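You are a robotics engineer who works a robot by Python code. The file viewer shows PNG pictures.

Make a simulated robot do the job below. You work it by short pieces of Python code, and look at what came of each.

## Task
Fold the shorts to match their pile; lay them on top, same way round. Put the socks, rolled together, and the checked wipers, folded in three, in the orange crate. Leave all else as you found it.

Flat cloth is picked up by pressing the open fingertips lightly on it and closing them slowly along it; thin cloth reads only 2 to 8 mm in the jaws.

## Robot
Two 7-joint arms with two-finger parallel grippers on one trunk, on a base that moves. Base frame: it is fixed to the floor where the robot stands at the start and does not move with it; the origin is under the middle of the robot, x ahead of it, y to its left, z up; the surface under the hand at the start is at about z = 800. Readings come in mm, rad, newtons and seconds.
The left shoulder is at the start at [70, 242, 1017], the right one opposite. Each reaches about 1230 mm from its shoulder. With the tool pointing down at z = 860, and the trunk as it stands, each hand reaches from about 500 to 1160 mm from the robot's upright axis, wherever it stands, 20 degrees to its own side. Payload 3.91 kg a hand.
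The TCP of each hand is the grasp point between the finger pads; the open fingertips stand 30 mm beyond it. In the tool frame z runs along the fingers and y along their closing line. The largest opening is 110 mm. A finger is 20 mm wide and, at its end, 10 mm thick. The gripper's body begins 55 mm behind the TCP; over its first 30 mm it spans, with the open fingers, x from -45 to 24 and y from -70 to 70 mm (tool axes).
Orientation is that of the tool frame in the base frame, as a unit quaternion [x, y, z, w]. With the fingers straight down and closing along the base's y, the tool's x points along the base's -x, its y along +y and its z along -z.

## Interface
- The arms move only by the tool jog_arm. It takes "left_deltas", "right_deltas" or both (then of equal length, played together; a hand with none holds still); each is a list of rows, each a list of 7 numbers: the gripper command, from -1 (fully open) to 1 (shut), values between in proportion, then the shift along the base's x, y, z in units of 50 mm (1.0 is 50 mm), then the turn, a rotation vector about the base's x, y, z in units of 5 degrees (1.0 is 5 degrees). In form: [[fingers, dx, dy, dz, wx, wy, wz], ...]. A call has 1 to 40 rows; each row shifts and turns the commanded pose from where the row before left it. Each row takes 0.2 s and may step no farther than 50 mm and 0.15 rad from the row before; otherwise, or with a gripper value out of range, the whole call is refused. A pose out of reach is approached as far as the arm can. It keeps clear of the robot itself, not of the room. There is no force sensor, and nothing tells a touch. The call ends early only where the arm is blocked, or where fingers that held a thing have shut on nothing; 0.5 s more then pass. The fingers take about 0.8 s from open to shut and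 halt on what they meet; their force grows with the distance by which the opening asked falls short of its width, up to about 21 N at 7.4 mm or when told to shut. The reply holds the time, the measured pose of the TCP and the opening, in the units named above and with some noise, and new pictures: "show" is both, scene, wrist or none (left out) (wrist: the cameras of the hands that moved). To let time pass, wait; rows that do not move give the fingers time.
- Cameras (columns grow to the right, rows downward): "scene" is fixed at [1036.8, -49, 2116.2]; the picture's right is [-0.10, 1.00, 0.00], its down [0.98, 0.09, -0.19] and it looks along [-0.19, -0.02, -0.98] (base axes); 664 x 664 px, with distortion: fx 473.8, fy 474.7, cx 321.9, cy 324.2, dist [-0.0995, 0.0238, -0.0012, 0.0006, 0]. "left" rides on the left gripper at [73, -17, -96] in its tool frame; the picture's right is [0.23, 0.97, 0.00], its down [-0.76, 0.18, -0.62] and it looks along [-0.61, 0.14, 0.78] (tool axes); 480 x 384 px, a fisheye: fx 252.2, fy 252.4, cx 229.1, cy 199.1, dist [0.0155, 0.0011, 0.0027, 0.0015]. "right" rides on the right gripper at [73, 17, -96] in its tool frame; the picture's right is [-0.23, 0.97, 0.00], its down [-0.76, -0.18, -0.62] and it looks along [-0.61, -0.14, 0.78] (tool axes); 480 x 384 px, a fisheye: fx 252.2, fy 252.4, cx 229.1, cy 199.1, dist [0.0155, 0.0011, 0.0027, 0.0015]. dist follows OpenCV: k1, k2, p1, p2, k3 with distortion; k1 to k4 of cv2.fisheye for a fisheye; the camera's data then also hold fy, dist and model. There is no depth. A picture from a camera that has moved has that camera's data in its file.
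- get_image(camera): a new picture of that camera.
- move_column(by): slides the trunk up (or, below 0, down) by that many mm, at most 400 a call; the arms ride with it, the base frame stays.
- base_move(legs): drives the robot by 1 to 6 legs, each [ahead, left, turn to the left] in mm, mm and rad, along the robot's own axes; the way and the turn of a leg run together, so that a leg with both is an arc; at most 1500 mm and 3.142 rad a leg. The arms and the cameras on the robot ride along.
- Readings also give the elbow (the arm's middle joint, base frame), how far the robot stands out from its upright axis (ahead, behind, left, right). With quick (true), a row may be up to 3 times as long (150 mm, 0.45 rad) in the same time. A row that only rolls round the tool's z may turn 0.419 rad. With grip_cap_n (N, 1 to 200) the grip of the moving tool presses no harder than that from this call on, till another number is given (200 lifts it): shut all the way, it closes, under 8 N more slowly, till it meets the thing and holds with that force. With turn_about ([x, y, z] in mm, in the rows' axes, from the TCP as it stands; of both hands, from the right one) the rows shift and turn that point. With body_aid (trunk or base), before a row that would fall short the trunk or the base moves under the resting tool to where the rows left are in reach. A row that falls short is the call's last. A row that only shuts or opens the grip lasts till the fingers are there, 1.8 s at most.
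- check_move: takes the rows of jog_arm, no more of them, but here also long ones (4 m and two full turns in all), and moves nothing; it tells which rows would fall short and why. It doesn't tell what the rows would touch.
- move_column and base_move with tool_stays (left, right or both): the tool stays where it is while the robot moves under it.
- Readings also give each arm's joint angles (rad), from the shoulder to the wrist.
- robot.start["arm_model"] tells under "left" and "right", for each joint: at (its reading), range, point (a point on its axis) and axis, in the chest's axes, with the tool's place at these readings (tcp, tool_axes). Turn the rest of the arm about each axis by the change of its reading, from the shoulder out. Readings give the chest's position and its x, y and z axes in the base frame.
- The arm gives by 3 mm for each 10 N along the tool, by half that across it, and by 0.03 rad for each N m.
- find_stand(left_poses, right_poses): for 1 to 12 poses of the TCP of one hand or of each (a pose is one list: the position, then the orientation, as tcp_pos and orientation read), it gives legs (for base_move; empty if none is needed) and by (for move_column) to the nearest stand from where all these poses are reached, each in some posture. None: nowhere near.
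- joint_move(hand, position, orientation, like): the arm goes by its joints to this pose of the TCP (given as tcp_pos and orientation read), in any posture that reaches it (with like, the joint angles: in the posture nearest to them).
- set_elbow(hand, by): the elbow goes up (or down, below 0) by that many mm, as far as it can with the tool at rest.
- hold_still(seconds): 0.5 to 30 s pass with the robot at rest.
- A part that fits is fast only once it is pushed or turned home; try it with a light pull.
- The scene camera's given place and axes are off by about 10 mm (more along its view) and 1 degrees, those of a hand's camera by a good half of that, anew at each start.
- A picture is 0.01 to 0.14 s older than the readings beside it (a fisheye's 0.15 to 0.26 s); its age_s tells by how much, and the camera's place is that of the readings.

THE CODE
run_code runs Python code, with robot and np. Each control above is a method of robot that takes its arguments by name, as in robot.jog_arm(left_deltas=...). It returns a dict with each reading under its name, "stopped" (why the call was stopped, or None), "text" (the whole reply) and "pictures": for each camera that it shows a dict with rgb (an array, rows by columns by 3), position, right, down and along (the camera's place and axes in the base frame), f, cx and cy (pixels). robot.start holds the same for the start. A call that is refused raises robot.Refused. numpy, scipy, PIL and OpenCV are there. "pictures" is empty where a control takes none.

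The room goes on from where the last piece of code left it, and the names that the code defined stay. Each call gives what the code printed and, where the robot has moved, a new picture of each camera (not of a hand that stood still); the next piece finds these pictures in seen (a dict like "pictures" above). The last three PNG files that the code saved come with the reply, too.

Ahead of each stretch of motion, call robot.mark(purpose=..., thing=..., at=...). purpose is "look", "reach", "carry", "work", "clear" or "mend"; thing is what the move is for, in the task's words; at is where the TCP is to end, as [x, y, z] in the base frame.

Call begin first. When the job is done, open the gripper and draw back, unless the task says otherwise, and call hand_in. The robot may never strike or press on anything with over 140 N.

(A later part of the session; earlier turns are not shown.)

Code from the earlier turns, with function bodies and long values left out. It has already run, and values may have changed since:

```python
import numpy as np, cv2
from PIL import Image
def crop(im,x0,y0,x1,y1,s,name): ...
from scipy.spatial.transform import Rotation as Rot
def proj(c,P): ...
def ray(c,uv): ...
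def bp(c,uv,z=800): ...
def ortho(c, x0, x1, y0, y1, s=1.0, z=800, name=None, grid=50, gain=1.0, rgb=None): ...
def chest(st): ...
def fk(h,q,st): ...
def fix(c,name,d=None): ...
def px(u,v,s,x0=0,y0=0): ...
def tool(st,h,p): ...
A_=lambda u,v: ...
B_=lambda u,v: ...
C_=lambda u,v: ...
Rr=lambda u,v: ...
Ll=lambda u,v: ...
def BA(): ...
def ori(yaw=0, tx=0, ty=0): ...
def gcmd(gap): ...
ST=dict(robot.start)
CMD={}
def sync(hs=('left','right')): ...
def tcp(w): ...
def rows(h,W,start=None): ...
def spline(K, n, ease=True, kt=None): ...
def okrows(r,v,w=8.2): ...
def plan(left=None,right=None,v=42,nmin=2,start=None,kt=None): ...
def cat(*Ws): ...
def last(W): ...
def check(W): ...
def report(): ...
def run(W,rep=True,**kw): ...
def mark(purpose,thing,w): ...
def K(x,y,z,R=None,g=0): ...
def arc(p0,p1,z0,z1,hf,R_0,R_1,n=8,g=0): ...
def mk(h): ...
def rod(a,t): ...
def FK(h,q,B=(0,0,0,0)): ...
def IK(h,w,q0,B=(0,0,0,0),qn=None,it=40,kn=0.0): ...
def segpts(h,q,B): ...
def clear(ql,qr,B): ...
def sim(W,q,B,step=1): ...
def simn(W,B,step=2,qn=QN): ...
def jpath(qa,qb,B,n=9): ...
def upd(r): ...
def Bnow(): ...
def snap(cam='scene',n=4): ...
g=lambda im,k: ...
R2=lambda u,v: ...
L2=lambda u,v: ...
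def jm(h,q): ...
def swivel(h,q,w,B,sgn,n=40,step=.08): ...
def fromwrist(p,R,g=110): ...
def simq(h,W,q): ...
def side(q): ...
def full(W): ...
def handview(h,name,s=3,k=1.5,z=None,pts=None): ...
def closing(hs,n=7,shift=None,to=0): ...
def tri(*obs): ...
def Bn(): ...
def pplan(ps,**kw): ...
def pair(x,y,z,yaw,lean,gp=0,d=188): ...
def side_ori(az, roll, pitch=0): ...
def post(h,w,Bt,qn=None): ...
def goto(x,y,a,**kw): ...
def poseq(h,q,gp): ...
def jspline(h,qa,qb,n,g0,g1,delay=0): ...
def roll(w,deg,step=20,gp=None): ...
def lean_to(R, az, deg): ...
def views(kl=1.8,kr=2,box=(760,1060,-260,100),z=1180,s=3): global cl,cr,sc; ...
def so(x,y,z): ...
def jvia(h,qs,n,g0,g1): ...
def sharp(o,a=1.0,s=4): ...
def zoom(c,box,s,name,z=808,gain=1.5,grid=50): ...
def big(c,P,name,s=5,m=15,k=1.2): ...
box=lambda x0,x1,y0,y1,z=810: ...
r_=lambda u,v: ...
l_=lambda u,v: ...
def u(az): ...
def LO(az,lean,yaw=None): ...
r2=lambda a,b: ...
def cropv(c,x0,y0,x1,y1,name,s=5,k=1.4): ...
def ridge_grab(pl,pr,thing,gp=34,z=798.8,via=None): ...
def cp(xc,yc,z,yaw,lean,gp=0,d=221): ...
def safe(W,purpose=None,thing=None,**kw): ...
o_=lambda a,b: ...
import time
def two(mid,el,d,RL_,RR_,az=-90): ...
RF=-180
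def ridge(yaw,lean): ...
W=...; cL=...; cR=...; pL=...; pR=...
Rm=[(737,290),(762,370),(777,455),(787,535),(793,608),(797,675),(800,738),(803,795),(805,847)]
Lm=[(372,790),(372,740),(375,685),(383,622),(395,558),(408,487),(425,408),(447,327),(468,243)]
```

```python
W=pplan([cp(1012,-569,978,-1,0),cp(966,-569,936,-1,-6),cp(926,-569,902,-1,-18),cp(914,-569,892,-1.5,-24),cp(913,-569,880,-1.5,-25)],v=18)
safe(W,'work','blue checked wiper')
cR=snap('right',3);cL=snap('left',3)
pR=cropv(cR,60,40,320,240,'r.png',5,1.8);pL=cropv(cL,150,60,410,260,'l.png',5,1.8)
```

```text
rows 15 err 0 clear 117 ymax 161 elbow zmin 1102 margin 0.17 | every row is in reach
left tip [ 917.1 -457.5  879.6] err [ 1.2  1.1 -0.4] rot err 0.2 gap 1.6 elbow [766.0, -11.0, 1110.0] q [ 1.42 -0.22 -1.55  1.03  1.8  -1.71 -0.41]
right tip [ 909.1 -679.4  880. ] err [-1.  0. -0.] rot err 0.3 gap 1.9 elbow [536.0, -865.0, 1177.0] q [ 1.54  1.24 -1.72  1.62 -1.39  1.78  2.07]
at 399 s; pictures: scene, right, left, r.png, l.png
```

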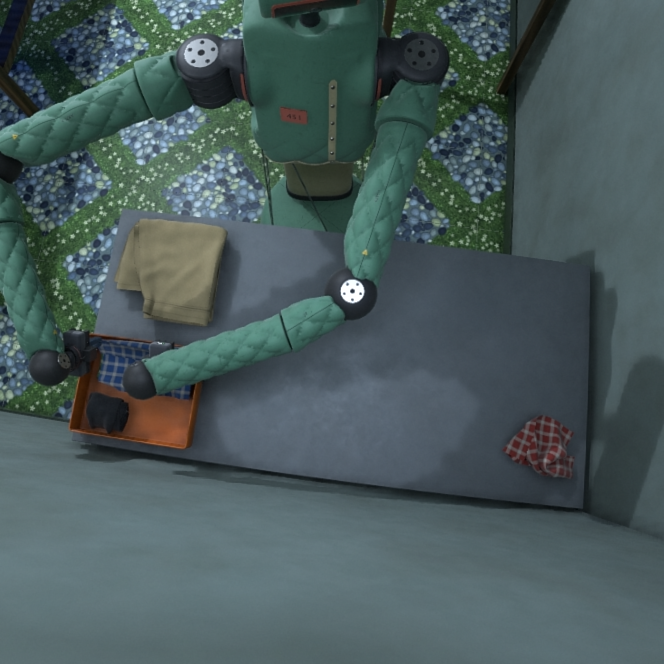

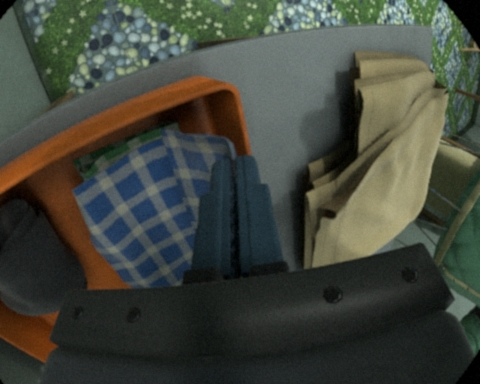

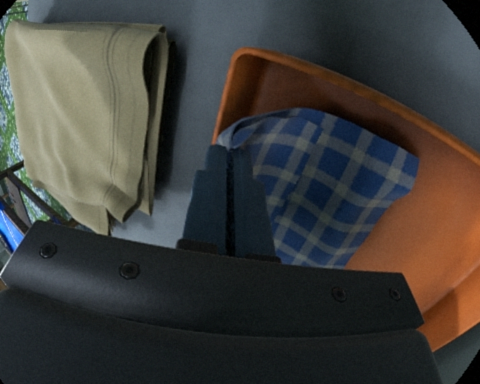

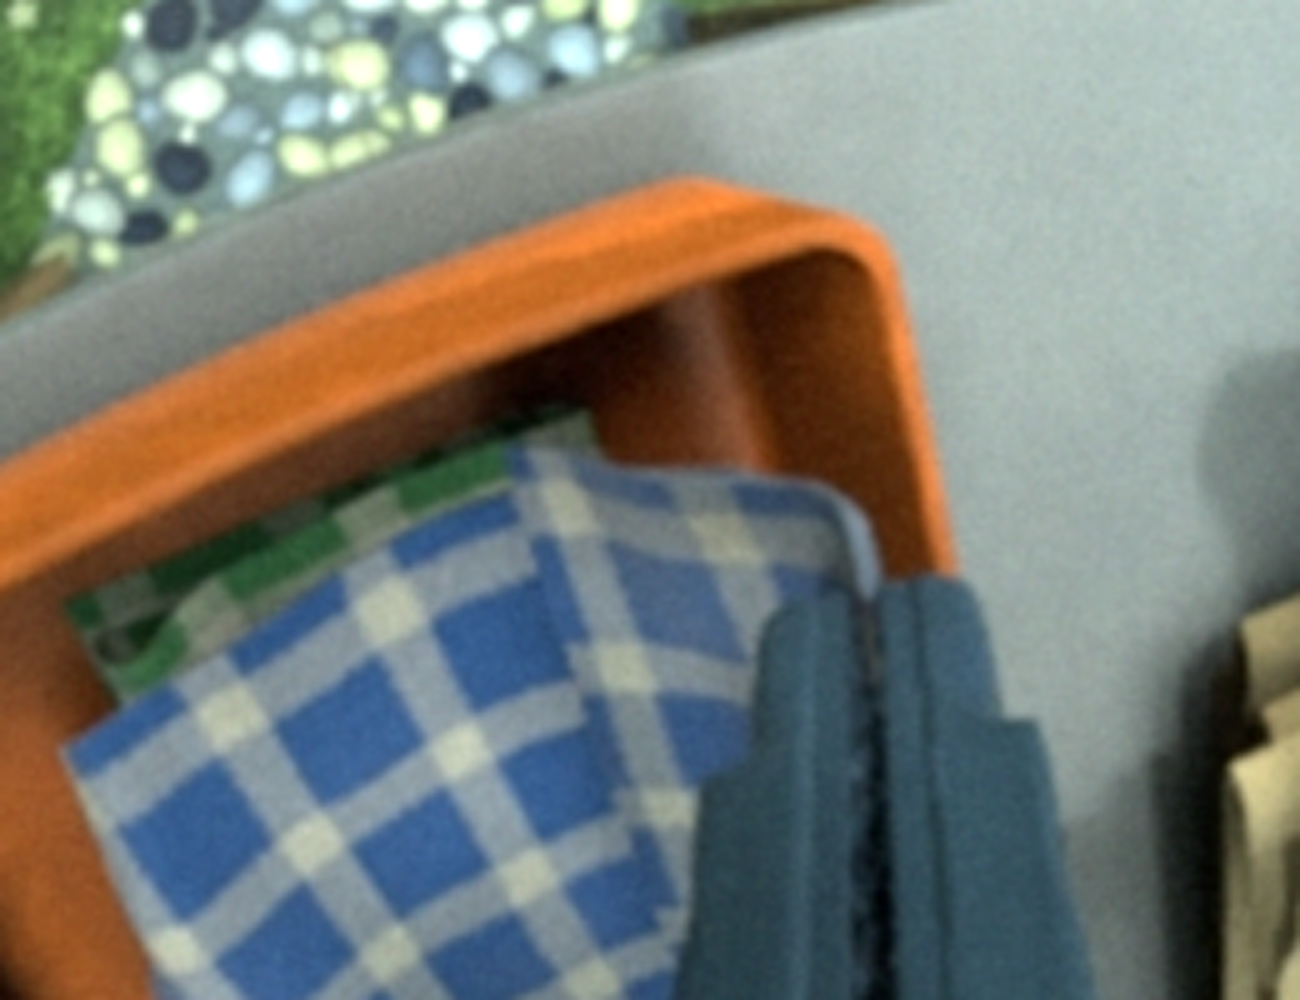

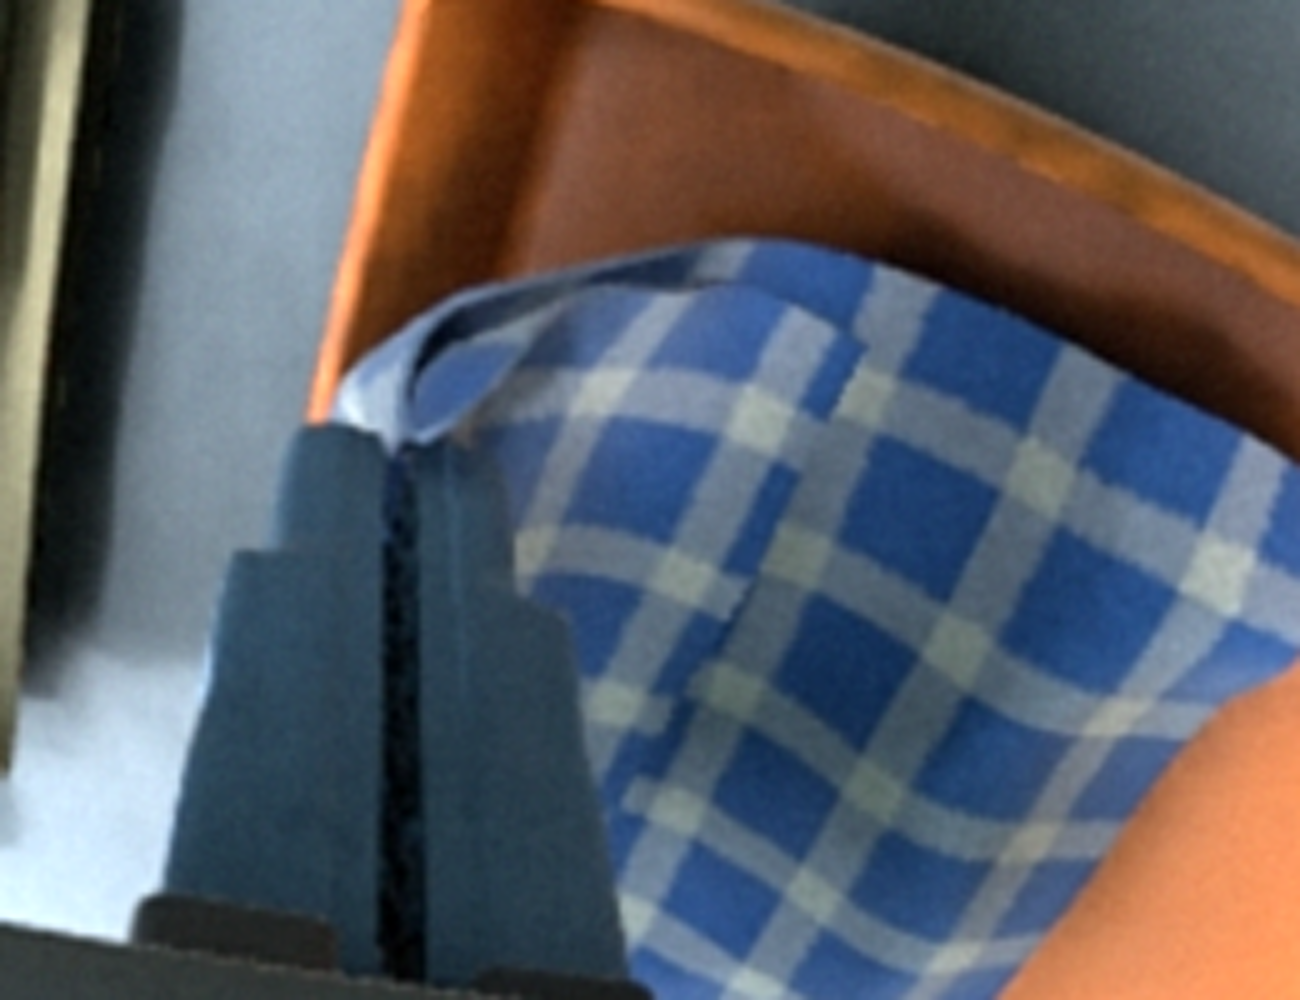

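```python
def ony(c,uv,y):
    d=ray(c,uv)[0];o=c['position'];return (o+d*(y-o[1])/d[1]).round(0)
cS=snap('scene',6);ortho(cS,870,1100,-740,-390,3.4,z=812,name='o.png',gain=1.7,grid=25)
print('B edge',bp(cR,px(62,750,*pR),810),bp(cL,np.array([418,157.]),815),bp(cL,np.array([350,265.]),805))
print('left sheet edge');[print(ony(cL,px(*a,*pL),-430)) for a in [(1260,435),(1085,345),(905,275),(730,240),(570,272),(470,290),(410,350)]]
print('left A edge');[print(ony(cL,px(*a,*pL),-436)) for a in [(862,345),(810,315),(680,292),(590,288),(540,340),(470,410)]]
print('right sheet edge');[print(ony(cR,px(*a,*pR),-692)) for a in [(62,750),(200,672),(365,562),(510,485)]]
print('right A edge');[print(ony(cR,px(*a,*pR),-697)) for a in [(510,447),(550,448),(700,468),(820,482),(865,520)]]
```

```text
B edge [[1013.45 -688.06  810.  ]] [[1033.65 -426.22  815.  ]] [[1041.05 -553.06  805.  ]]
left sheet edge
[1027. -430.  791.]
[ 994. -430.  787.]
[ 962. -430.  793.]
[ 937. -430.  814.]
[ 925. -430.  857.]
[ 919. -430.  875.]
[ 921. -430.  896.]
left A edge
[ 959. -436.  820.]
[ 951. -436.  816.]
[ 934. -436.  829.]
[ 924. -436.  841.]
[ 925. -436.  866.]
[ 926. -436.  890.]
right sheet edge
[1009. -692.  820.]
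[ 985. -692.  820.]
[ 957. -692.  811.]
[ 932. -692.  808.]
right A edge
[ 930. -697.  806.]
[ 925. -697.  814.]
[ 912. -697.  846.]
[ 903. -697.  864.]
[ 904. -697.  878.]
at 399 s; pictures: o.png
```

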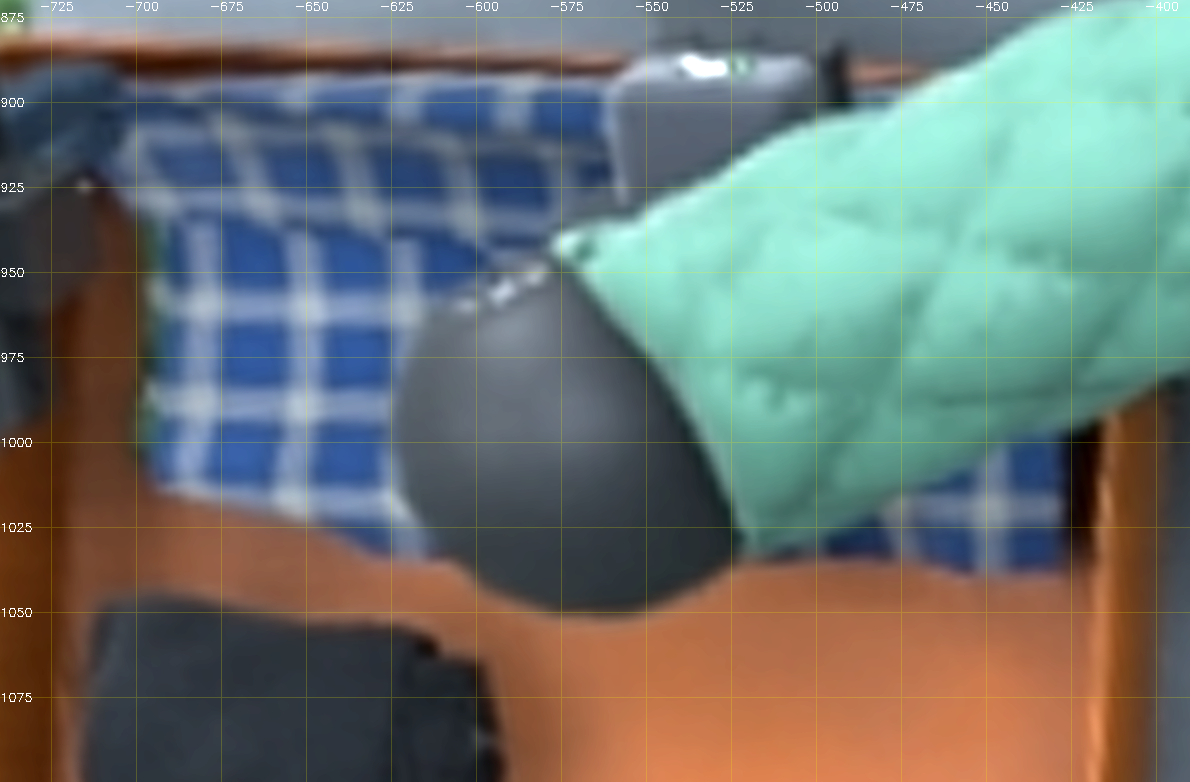

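```python
W=pplan([cp(911,-570,916,-3.2,-20)],v=10)
safe(W,'mend','blue checked wiper')
cR=snap('right',3);cL=snap('left',3);cS=snap('scene',4);ortho(cS,870,1100,-740,-390,3.4,z=812,name='o.png',gain=1.7,grid=25)
pR=cropv(cR,60,40,320,240,'r.png',5,1.8);pL=cropv(cL,150,60,410,260,'l.png',5,1.8)
```

```text
rows 7 err 0 clear 117 ymax 161 elbow zmin 1105 margin 0.17 | every row is in reach
left tip [ 918.3 -458.8  915.3] err [ 1.2  0.9 -0.7] rot err 0.2 gap 1.6 elbow [772.0, -2.0, 1138.0] q [ 1.48 -0.2  -1.55  1.09  1.78 -1.7  -0.4 ]
right tip [ 904.2 -680.1  915.5] err [-0.7  0.2 -0.5] rot err 0.4 gap 1.9 elbow [513.0, -877.0, 1187.0] q [ 1.6   1.29 -1.7   1.69 -1.4   1.76  2.12]
at 401 s; pictures: scene, right, left, o.png, r.png, l.png
```

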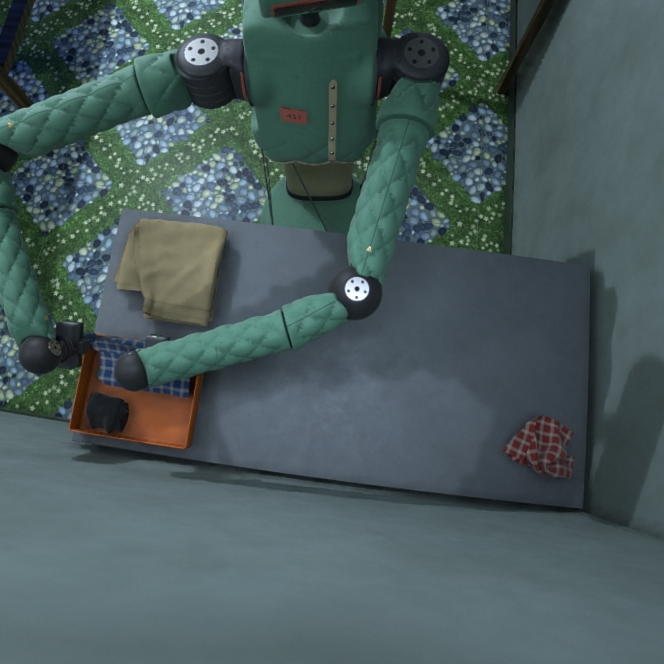

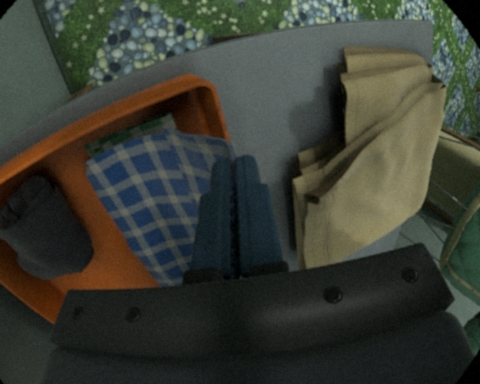

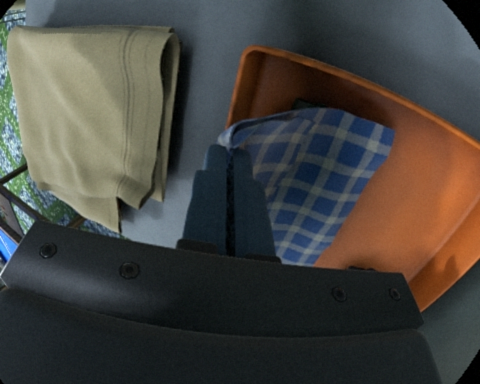

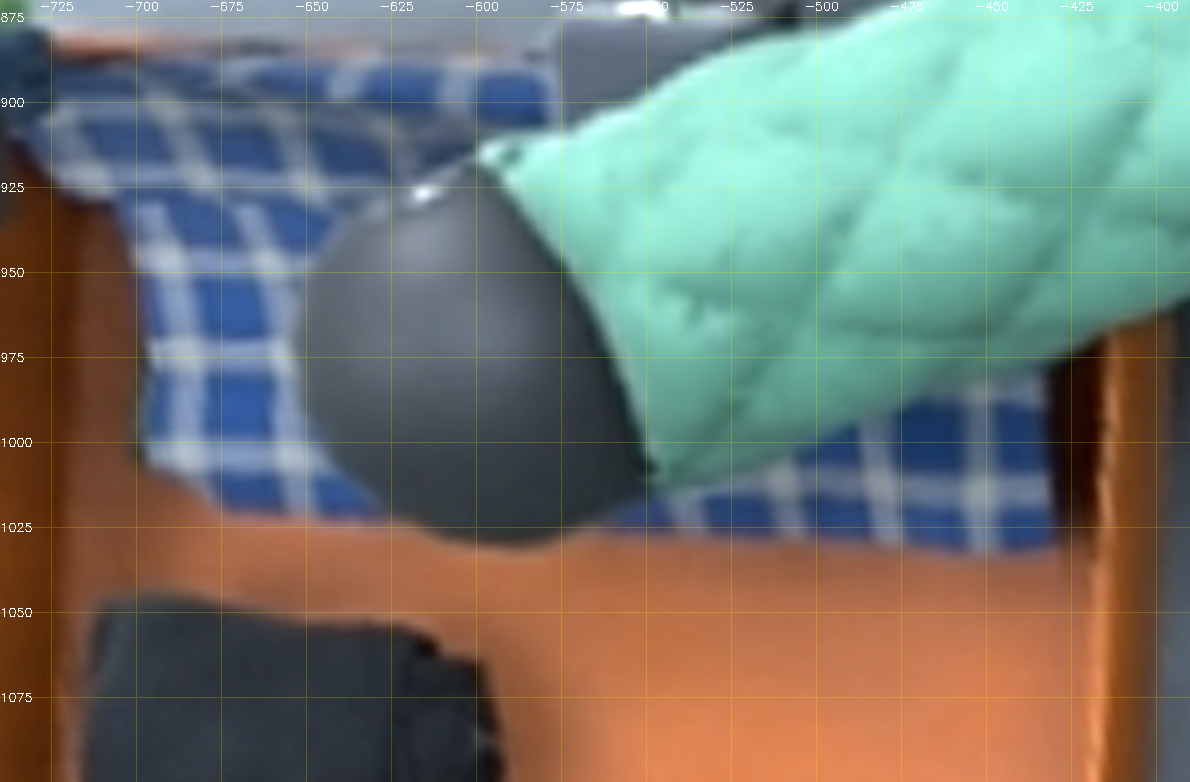

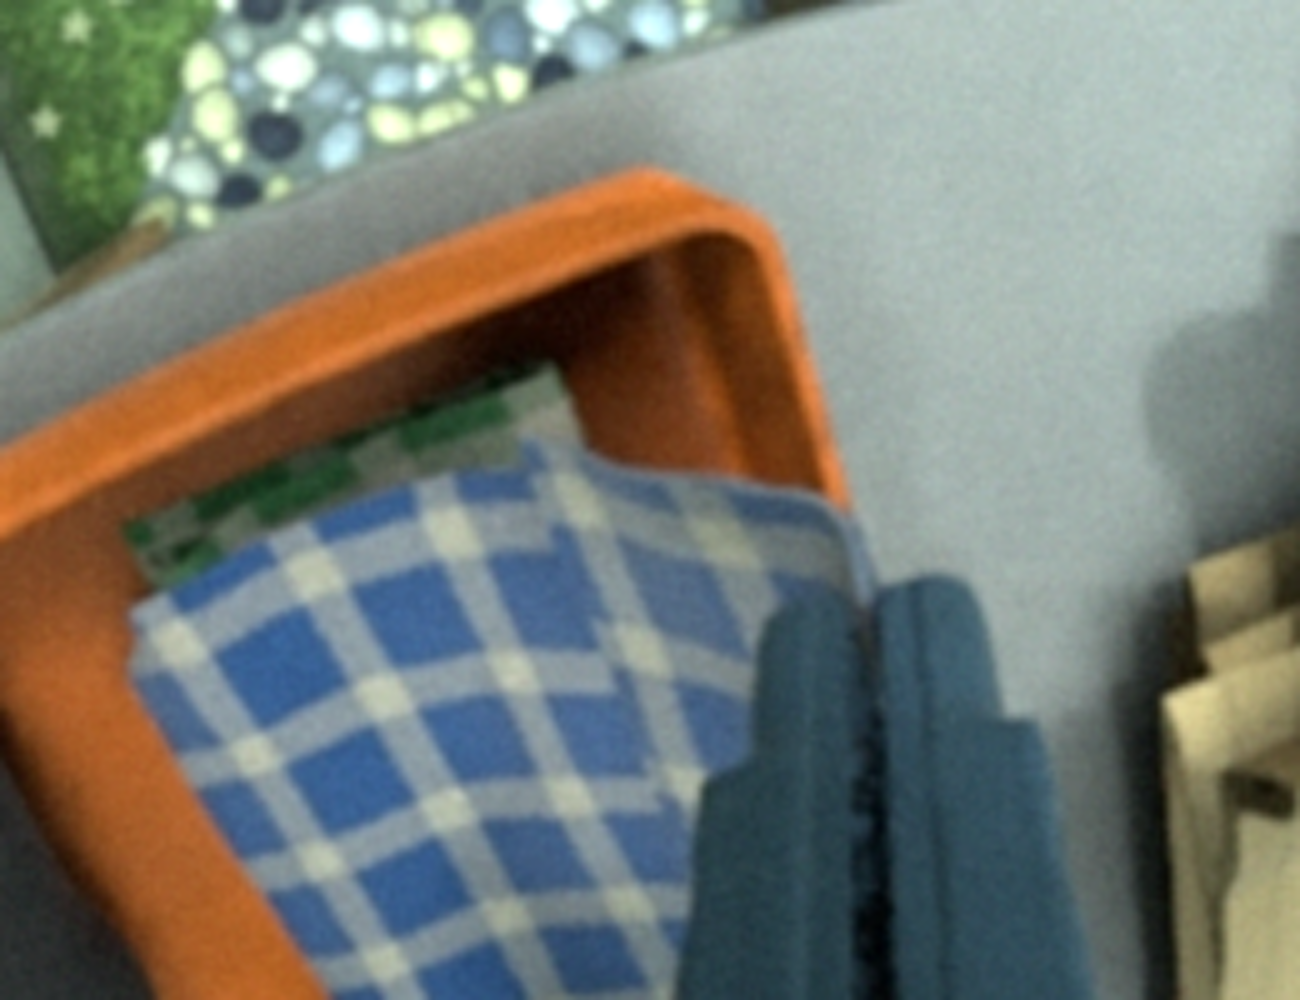

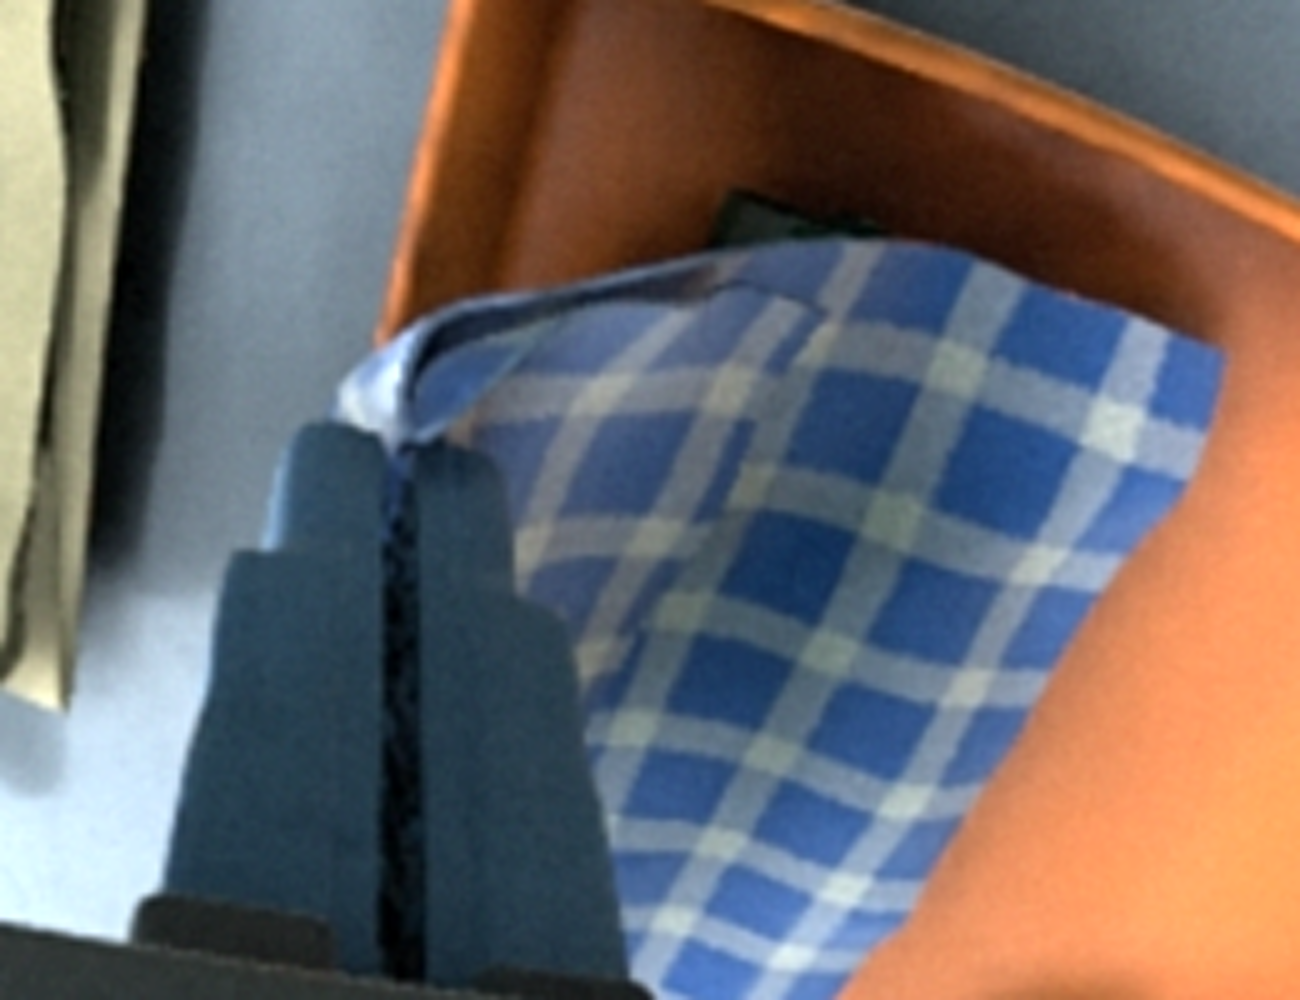

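```python
W=pplan([cp(918,-568,897,-3,-24),cp(928,-567,884,-3,-25),cp(948,-566,875,-3,-25)],v=12)
safe(W,'work','blue checked wiper')
cR=snap('right',3);cL=snap('left',3)
pR=cropv(cR,100,60,320,240,'r.png',5.5,2);pL=cropv(cL,150,60,370,240,'l.png',5.5,2)
```

```text
rows 8 err 0 clear 117 ymax 161 elbow zmin 1110 margin 0.12 | every row is in reach
left tip [ 955.1 -455.   874.4] err [ 1.3  0.6 -0.6] rot err 0.2 gap 1.6 elbow [761.0, -36.0, 1113.0] q [ 1.42 -0.27 -1.55  0.88  1.78 -1.75 -0.54]
right tip [ 940.9 -676.4  874.6] err [-1.3 -0.  -0.4] rot err 0.1 gap 1.9 elbow [562.0, -851.0, 1175.0] q [ 1.54  1.19 -1.72  1.54 -1.38  1.77  2.07]
at 403 s; pictures: scene, right, left, r.png, l.png
```

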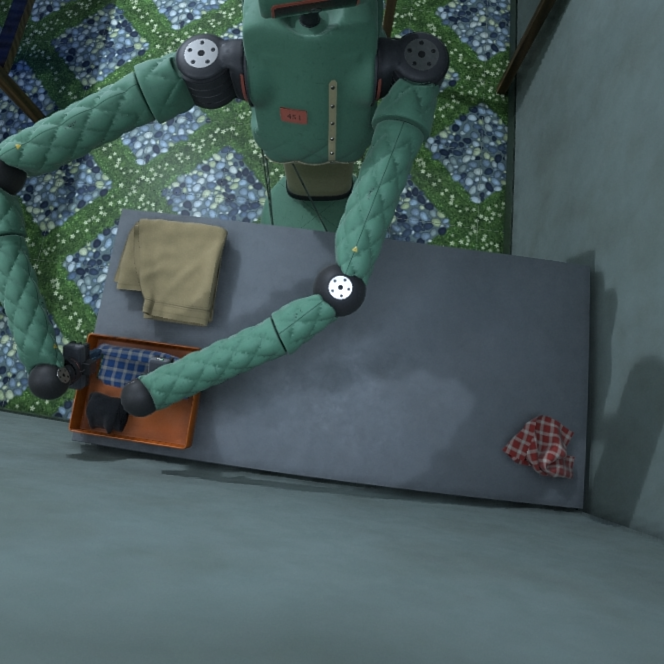

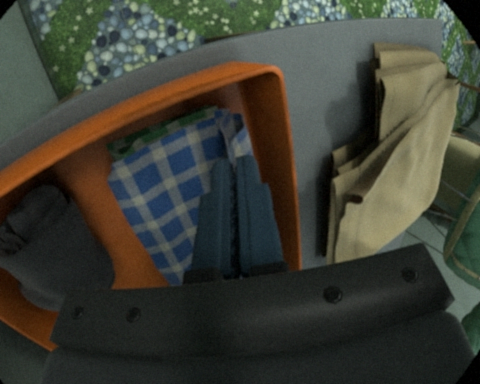

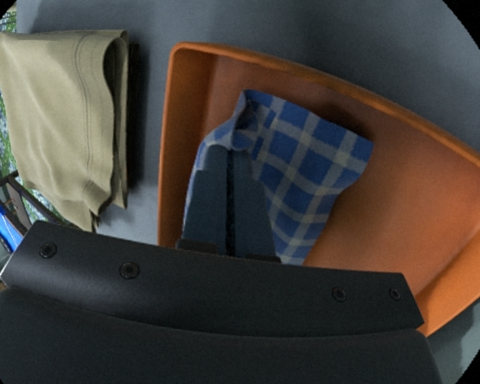

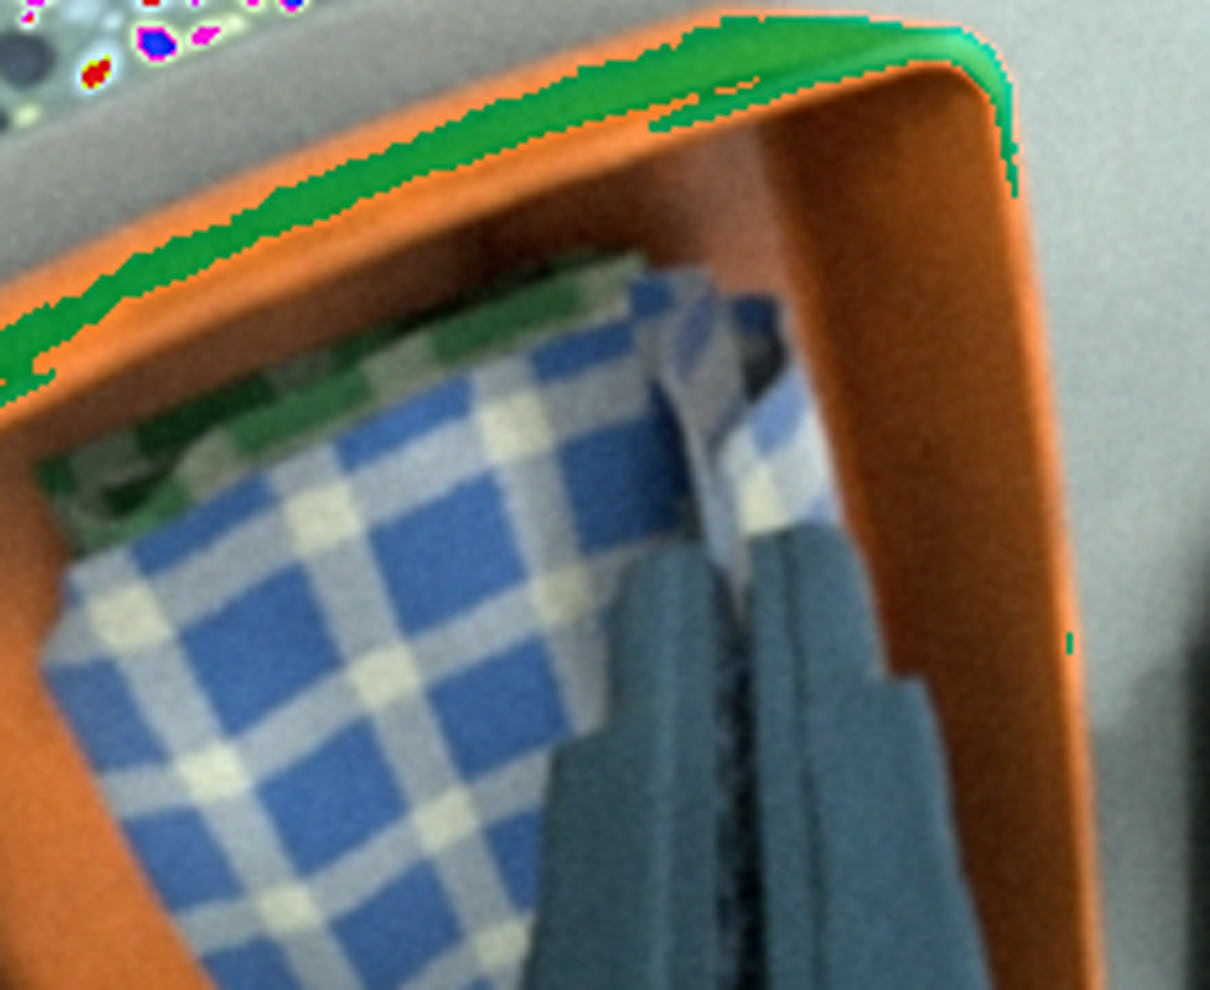

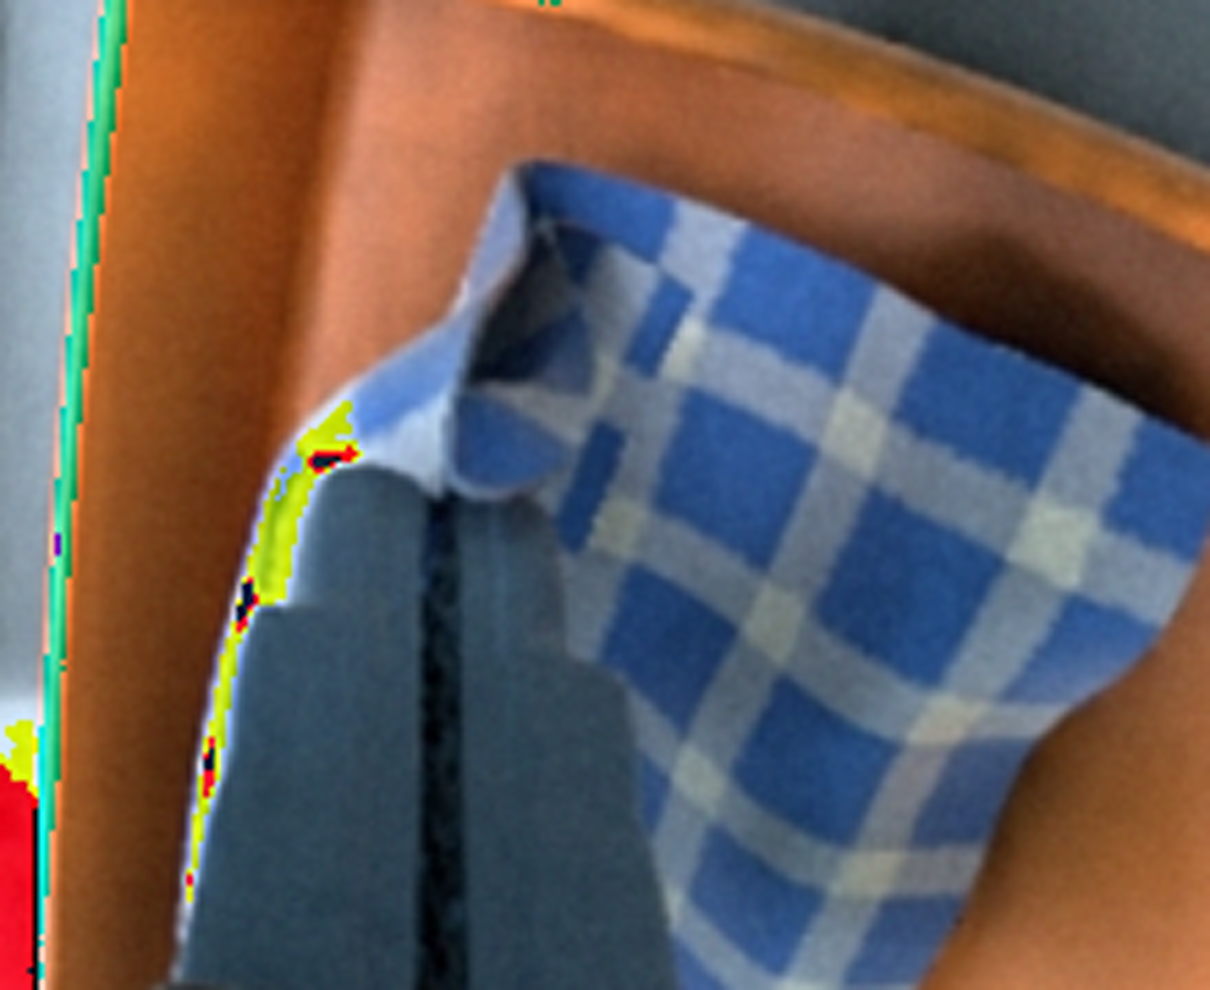

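```python
def cropv(c,x0,y0,x1,y1,name,s=5,k=1.4):
    Image.fromarray(cv2.resize(np.clip(c['rgb'][y0:y1,x0:x1]*float(k),0,255).astype(np.uint8),None,fx=s,fy=s,interpolation=cv2.INTER_CUBIC)).save(name);return s,x0,y0
W=pplan([cp(980,-565,866,-3.5,-20),cp(1006,-564,845,-4,-13),cp(1019,-564,824,-4.3,-10)],v=16)
safe(W,'work','blue checked wiper')
cR=snap('right',3);cL=snap('left',3)
pR=cropv(cR,140,60,360,240,'r.png',5.5,2.2);pL=cropv(cL,110,60,330,240,'l.png',5.5,2)
```

```text
rows 8 err 0 clear 117 ymax 161 elbow zmin 1104 margin 0.08 | every row is in reach
left tip [1028.6 -452.5  823.5] err [ 1.3  1.3 -0.5] rot err 0.3 gap 1.6 elbow [756.0, -52.0, 1114.0] q [ 1.42 -0.3  -1.64  0.78  1.62 -1.55 -0.65]
right tip [1010.  -674.1  823.5] err [-0.7  0.1 -0.5] rot err 0.4 gap 1.9 elbow [579.0, -840.0, 1162.0] q [ 1.48  1.15 -1.71  1.48 -1.51  1.5   2.06]
at 405 s; pictures: scene, right, left, r.png, l.png
```

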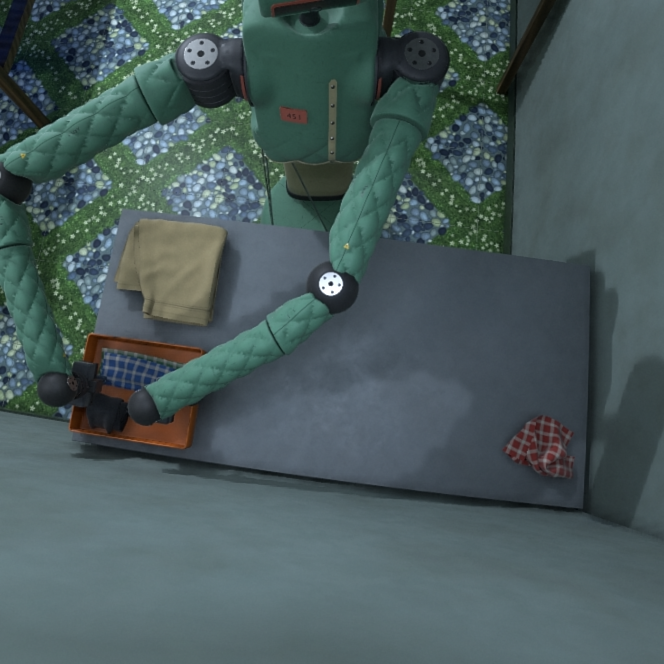

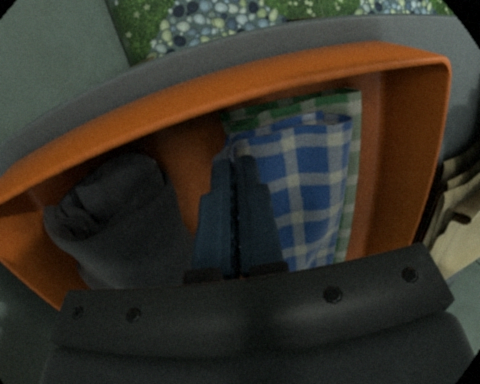

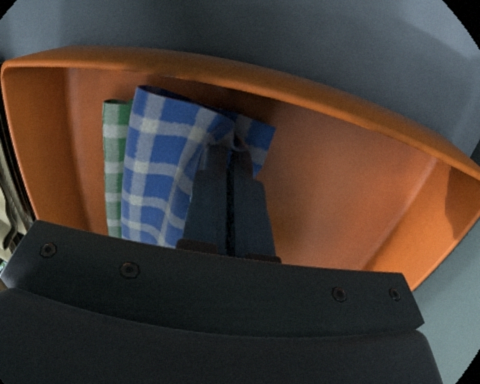

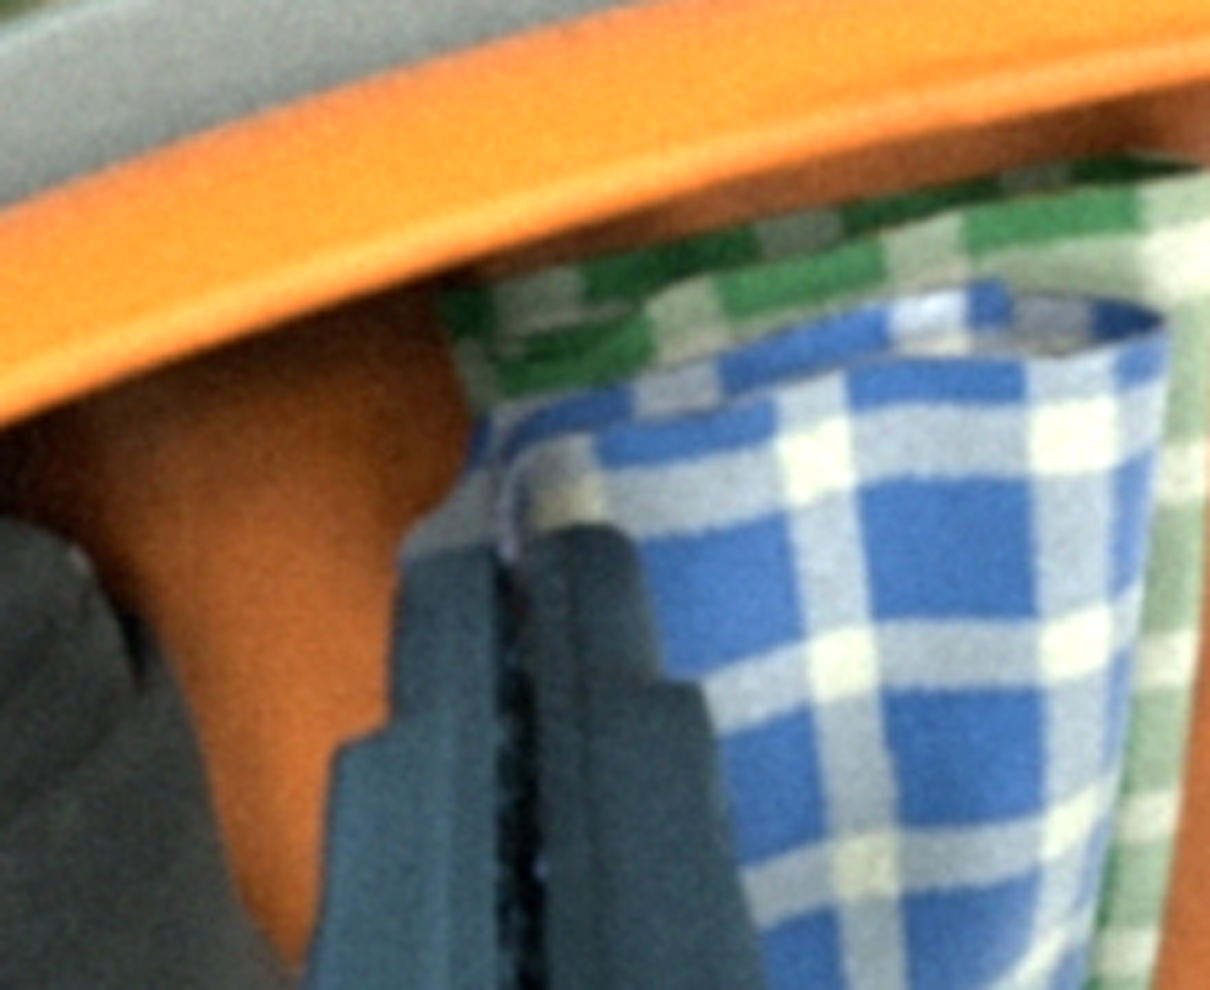

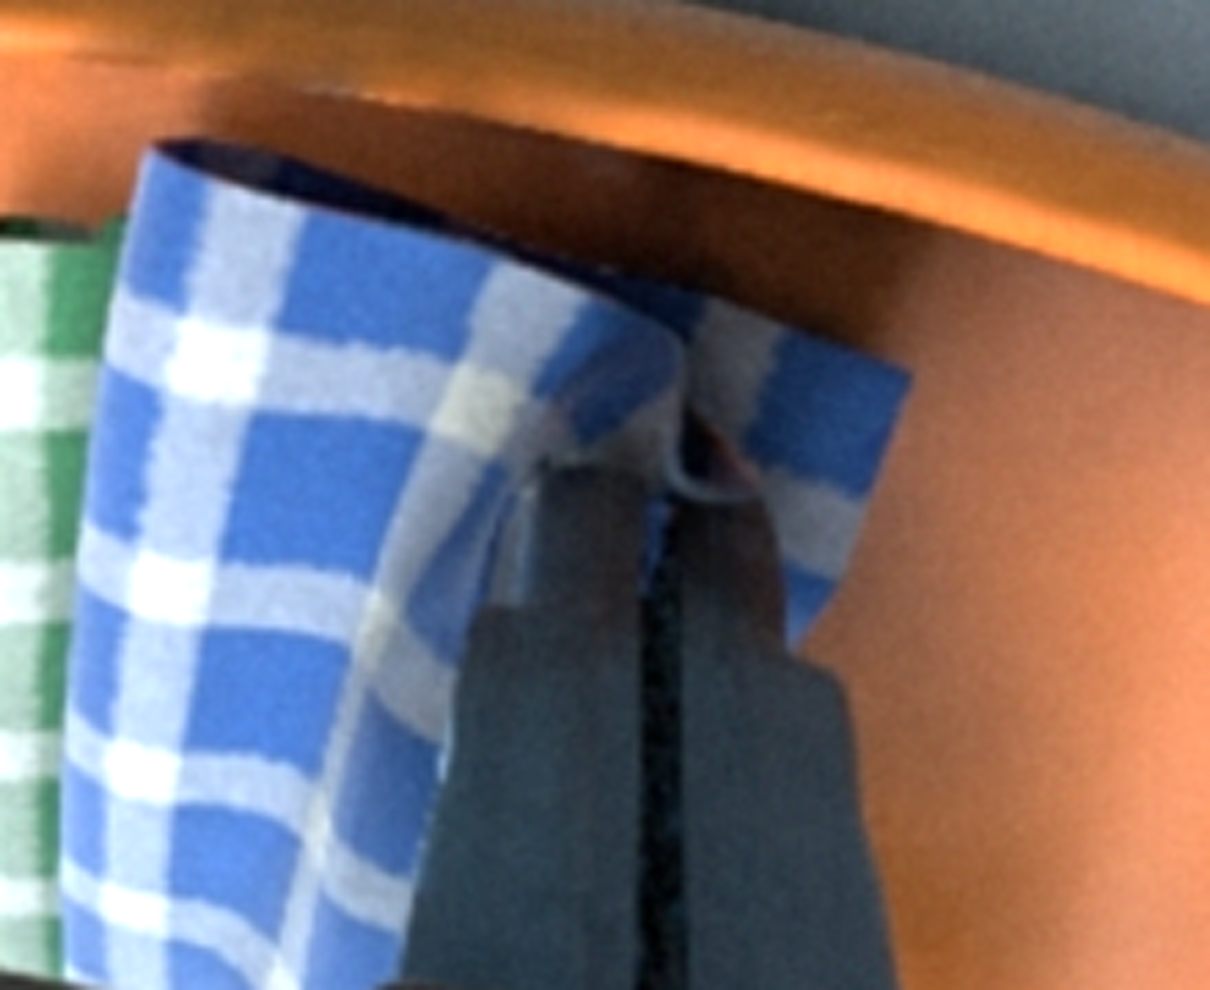

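```python
for z in(812,820): print(z,'B corner',bp(cL,px(910,378,*pL),z).round(),'Bedge',bp(cL,px(800,640,*pL),z).round(),'fold',bp(cL,px(150,148,*pL),z+5).round(),bp(cL,px(65,860,*pL),z+5).round(),'| right B',bp(cR,px(400,550,*pR),z).round(),'fold',bp(cR,px(1168,320,*pR),z+5).round())
cS=snap('scene',6);ortho(cS,870,1100,-740,-390,3.4,z=818,name='o.png',gain=1.7,grid=25)
```

```text
812 B corner [[1050. -430.  812.]] Bedge [[1046. -463.  812.]] fold [[ 970. -418.  817.]] [[ 951. -521.  817.]] | right B [[1018. -682.  812.]] fold [[ 928. -681.  817.]]
820 B corner [[1050. -427.  820.]] Bedge [[1046. -458.  820.]] fold [[ 975. -415.  825.]] [[ 956. -512.  825.]] | right B [[1018. -686.  820.]] fold [[ 934. -686.  825.]]
at 405 s; pictures: o.png
```

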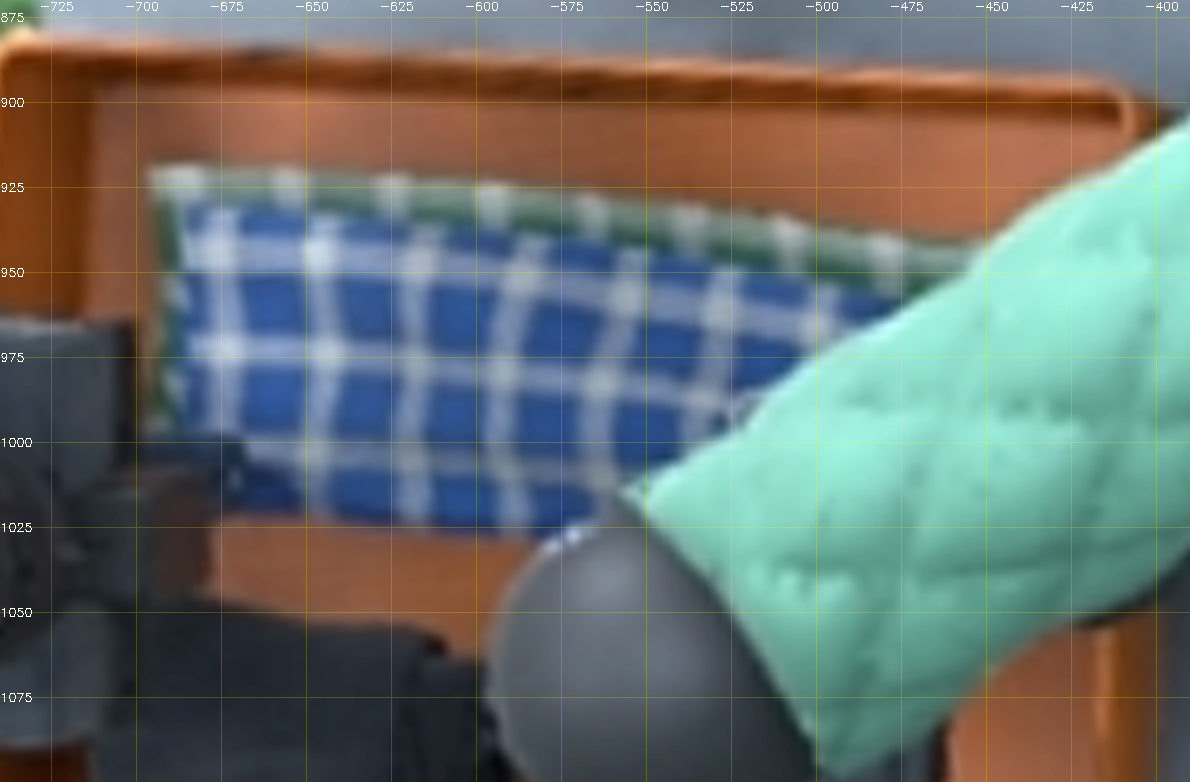

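```python
W=pplan([cp(1021,-564,824,-4.5,-10,14),cp(1030,-564,831,-5,-6,17),cp(1036,-562,853,-5,-2,20),cp(1025,-545,920,-3,0,24)],v=26,kt=[0,4,6,8,12])
safe(W,'clear','blue checked wiper')
cR=snap('right',4);cL=snap('left',4)
pR=cropv(cR,140,20,400,240,'r.png',4.5,1.9);pL=cropv(cL,100,60,330,260,'l.png',5,1.7)
```

```text
rows 11 err 0 clear 117 ymax 161 elbow zmin 1107 margin 0.08 | every row is in reach
left tip [1031.6 -435.1  919.9] err [ 0.8 -0.5 -0.1] rot err 0.2 gap 23.4 elbow [775.0, 7.0, 1175.0] q [ 1.56 -0.19 -1.62  1.04  1.57 -1.51 -0.49]
right tip [1018.1 -655.1  919.3] err [-1.1  0.3 -0.7] rot err 0.6 gap 25.0 elbow [553.0, -856.0, 1188.0] q [ 1.6   1.21 -1.67  1.62 -1.57  1.49  2.13]
at 409 s; pictures: scene, right, left, r.png, l.png
```

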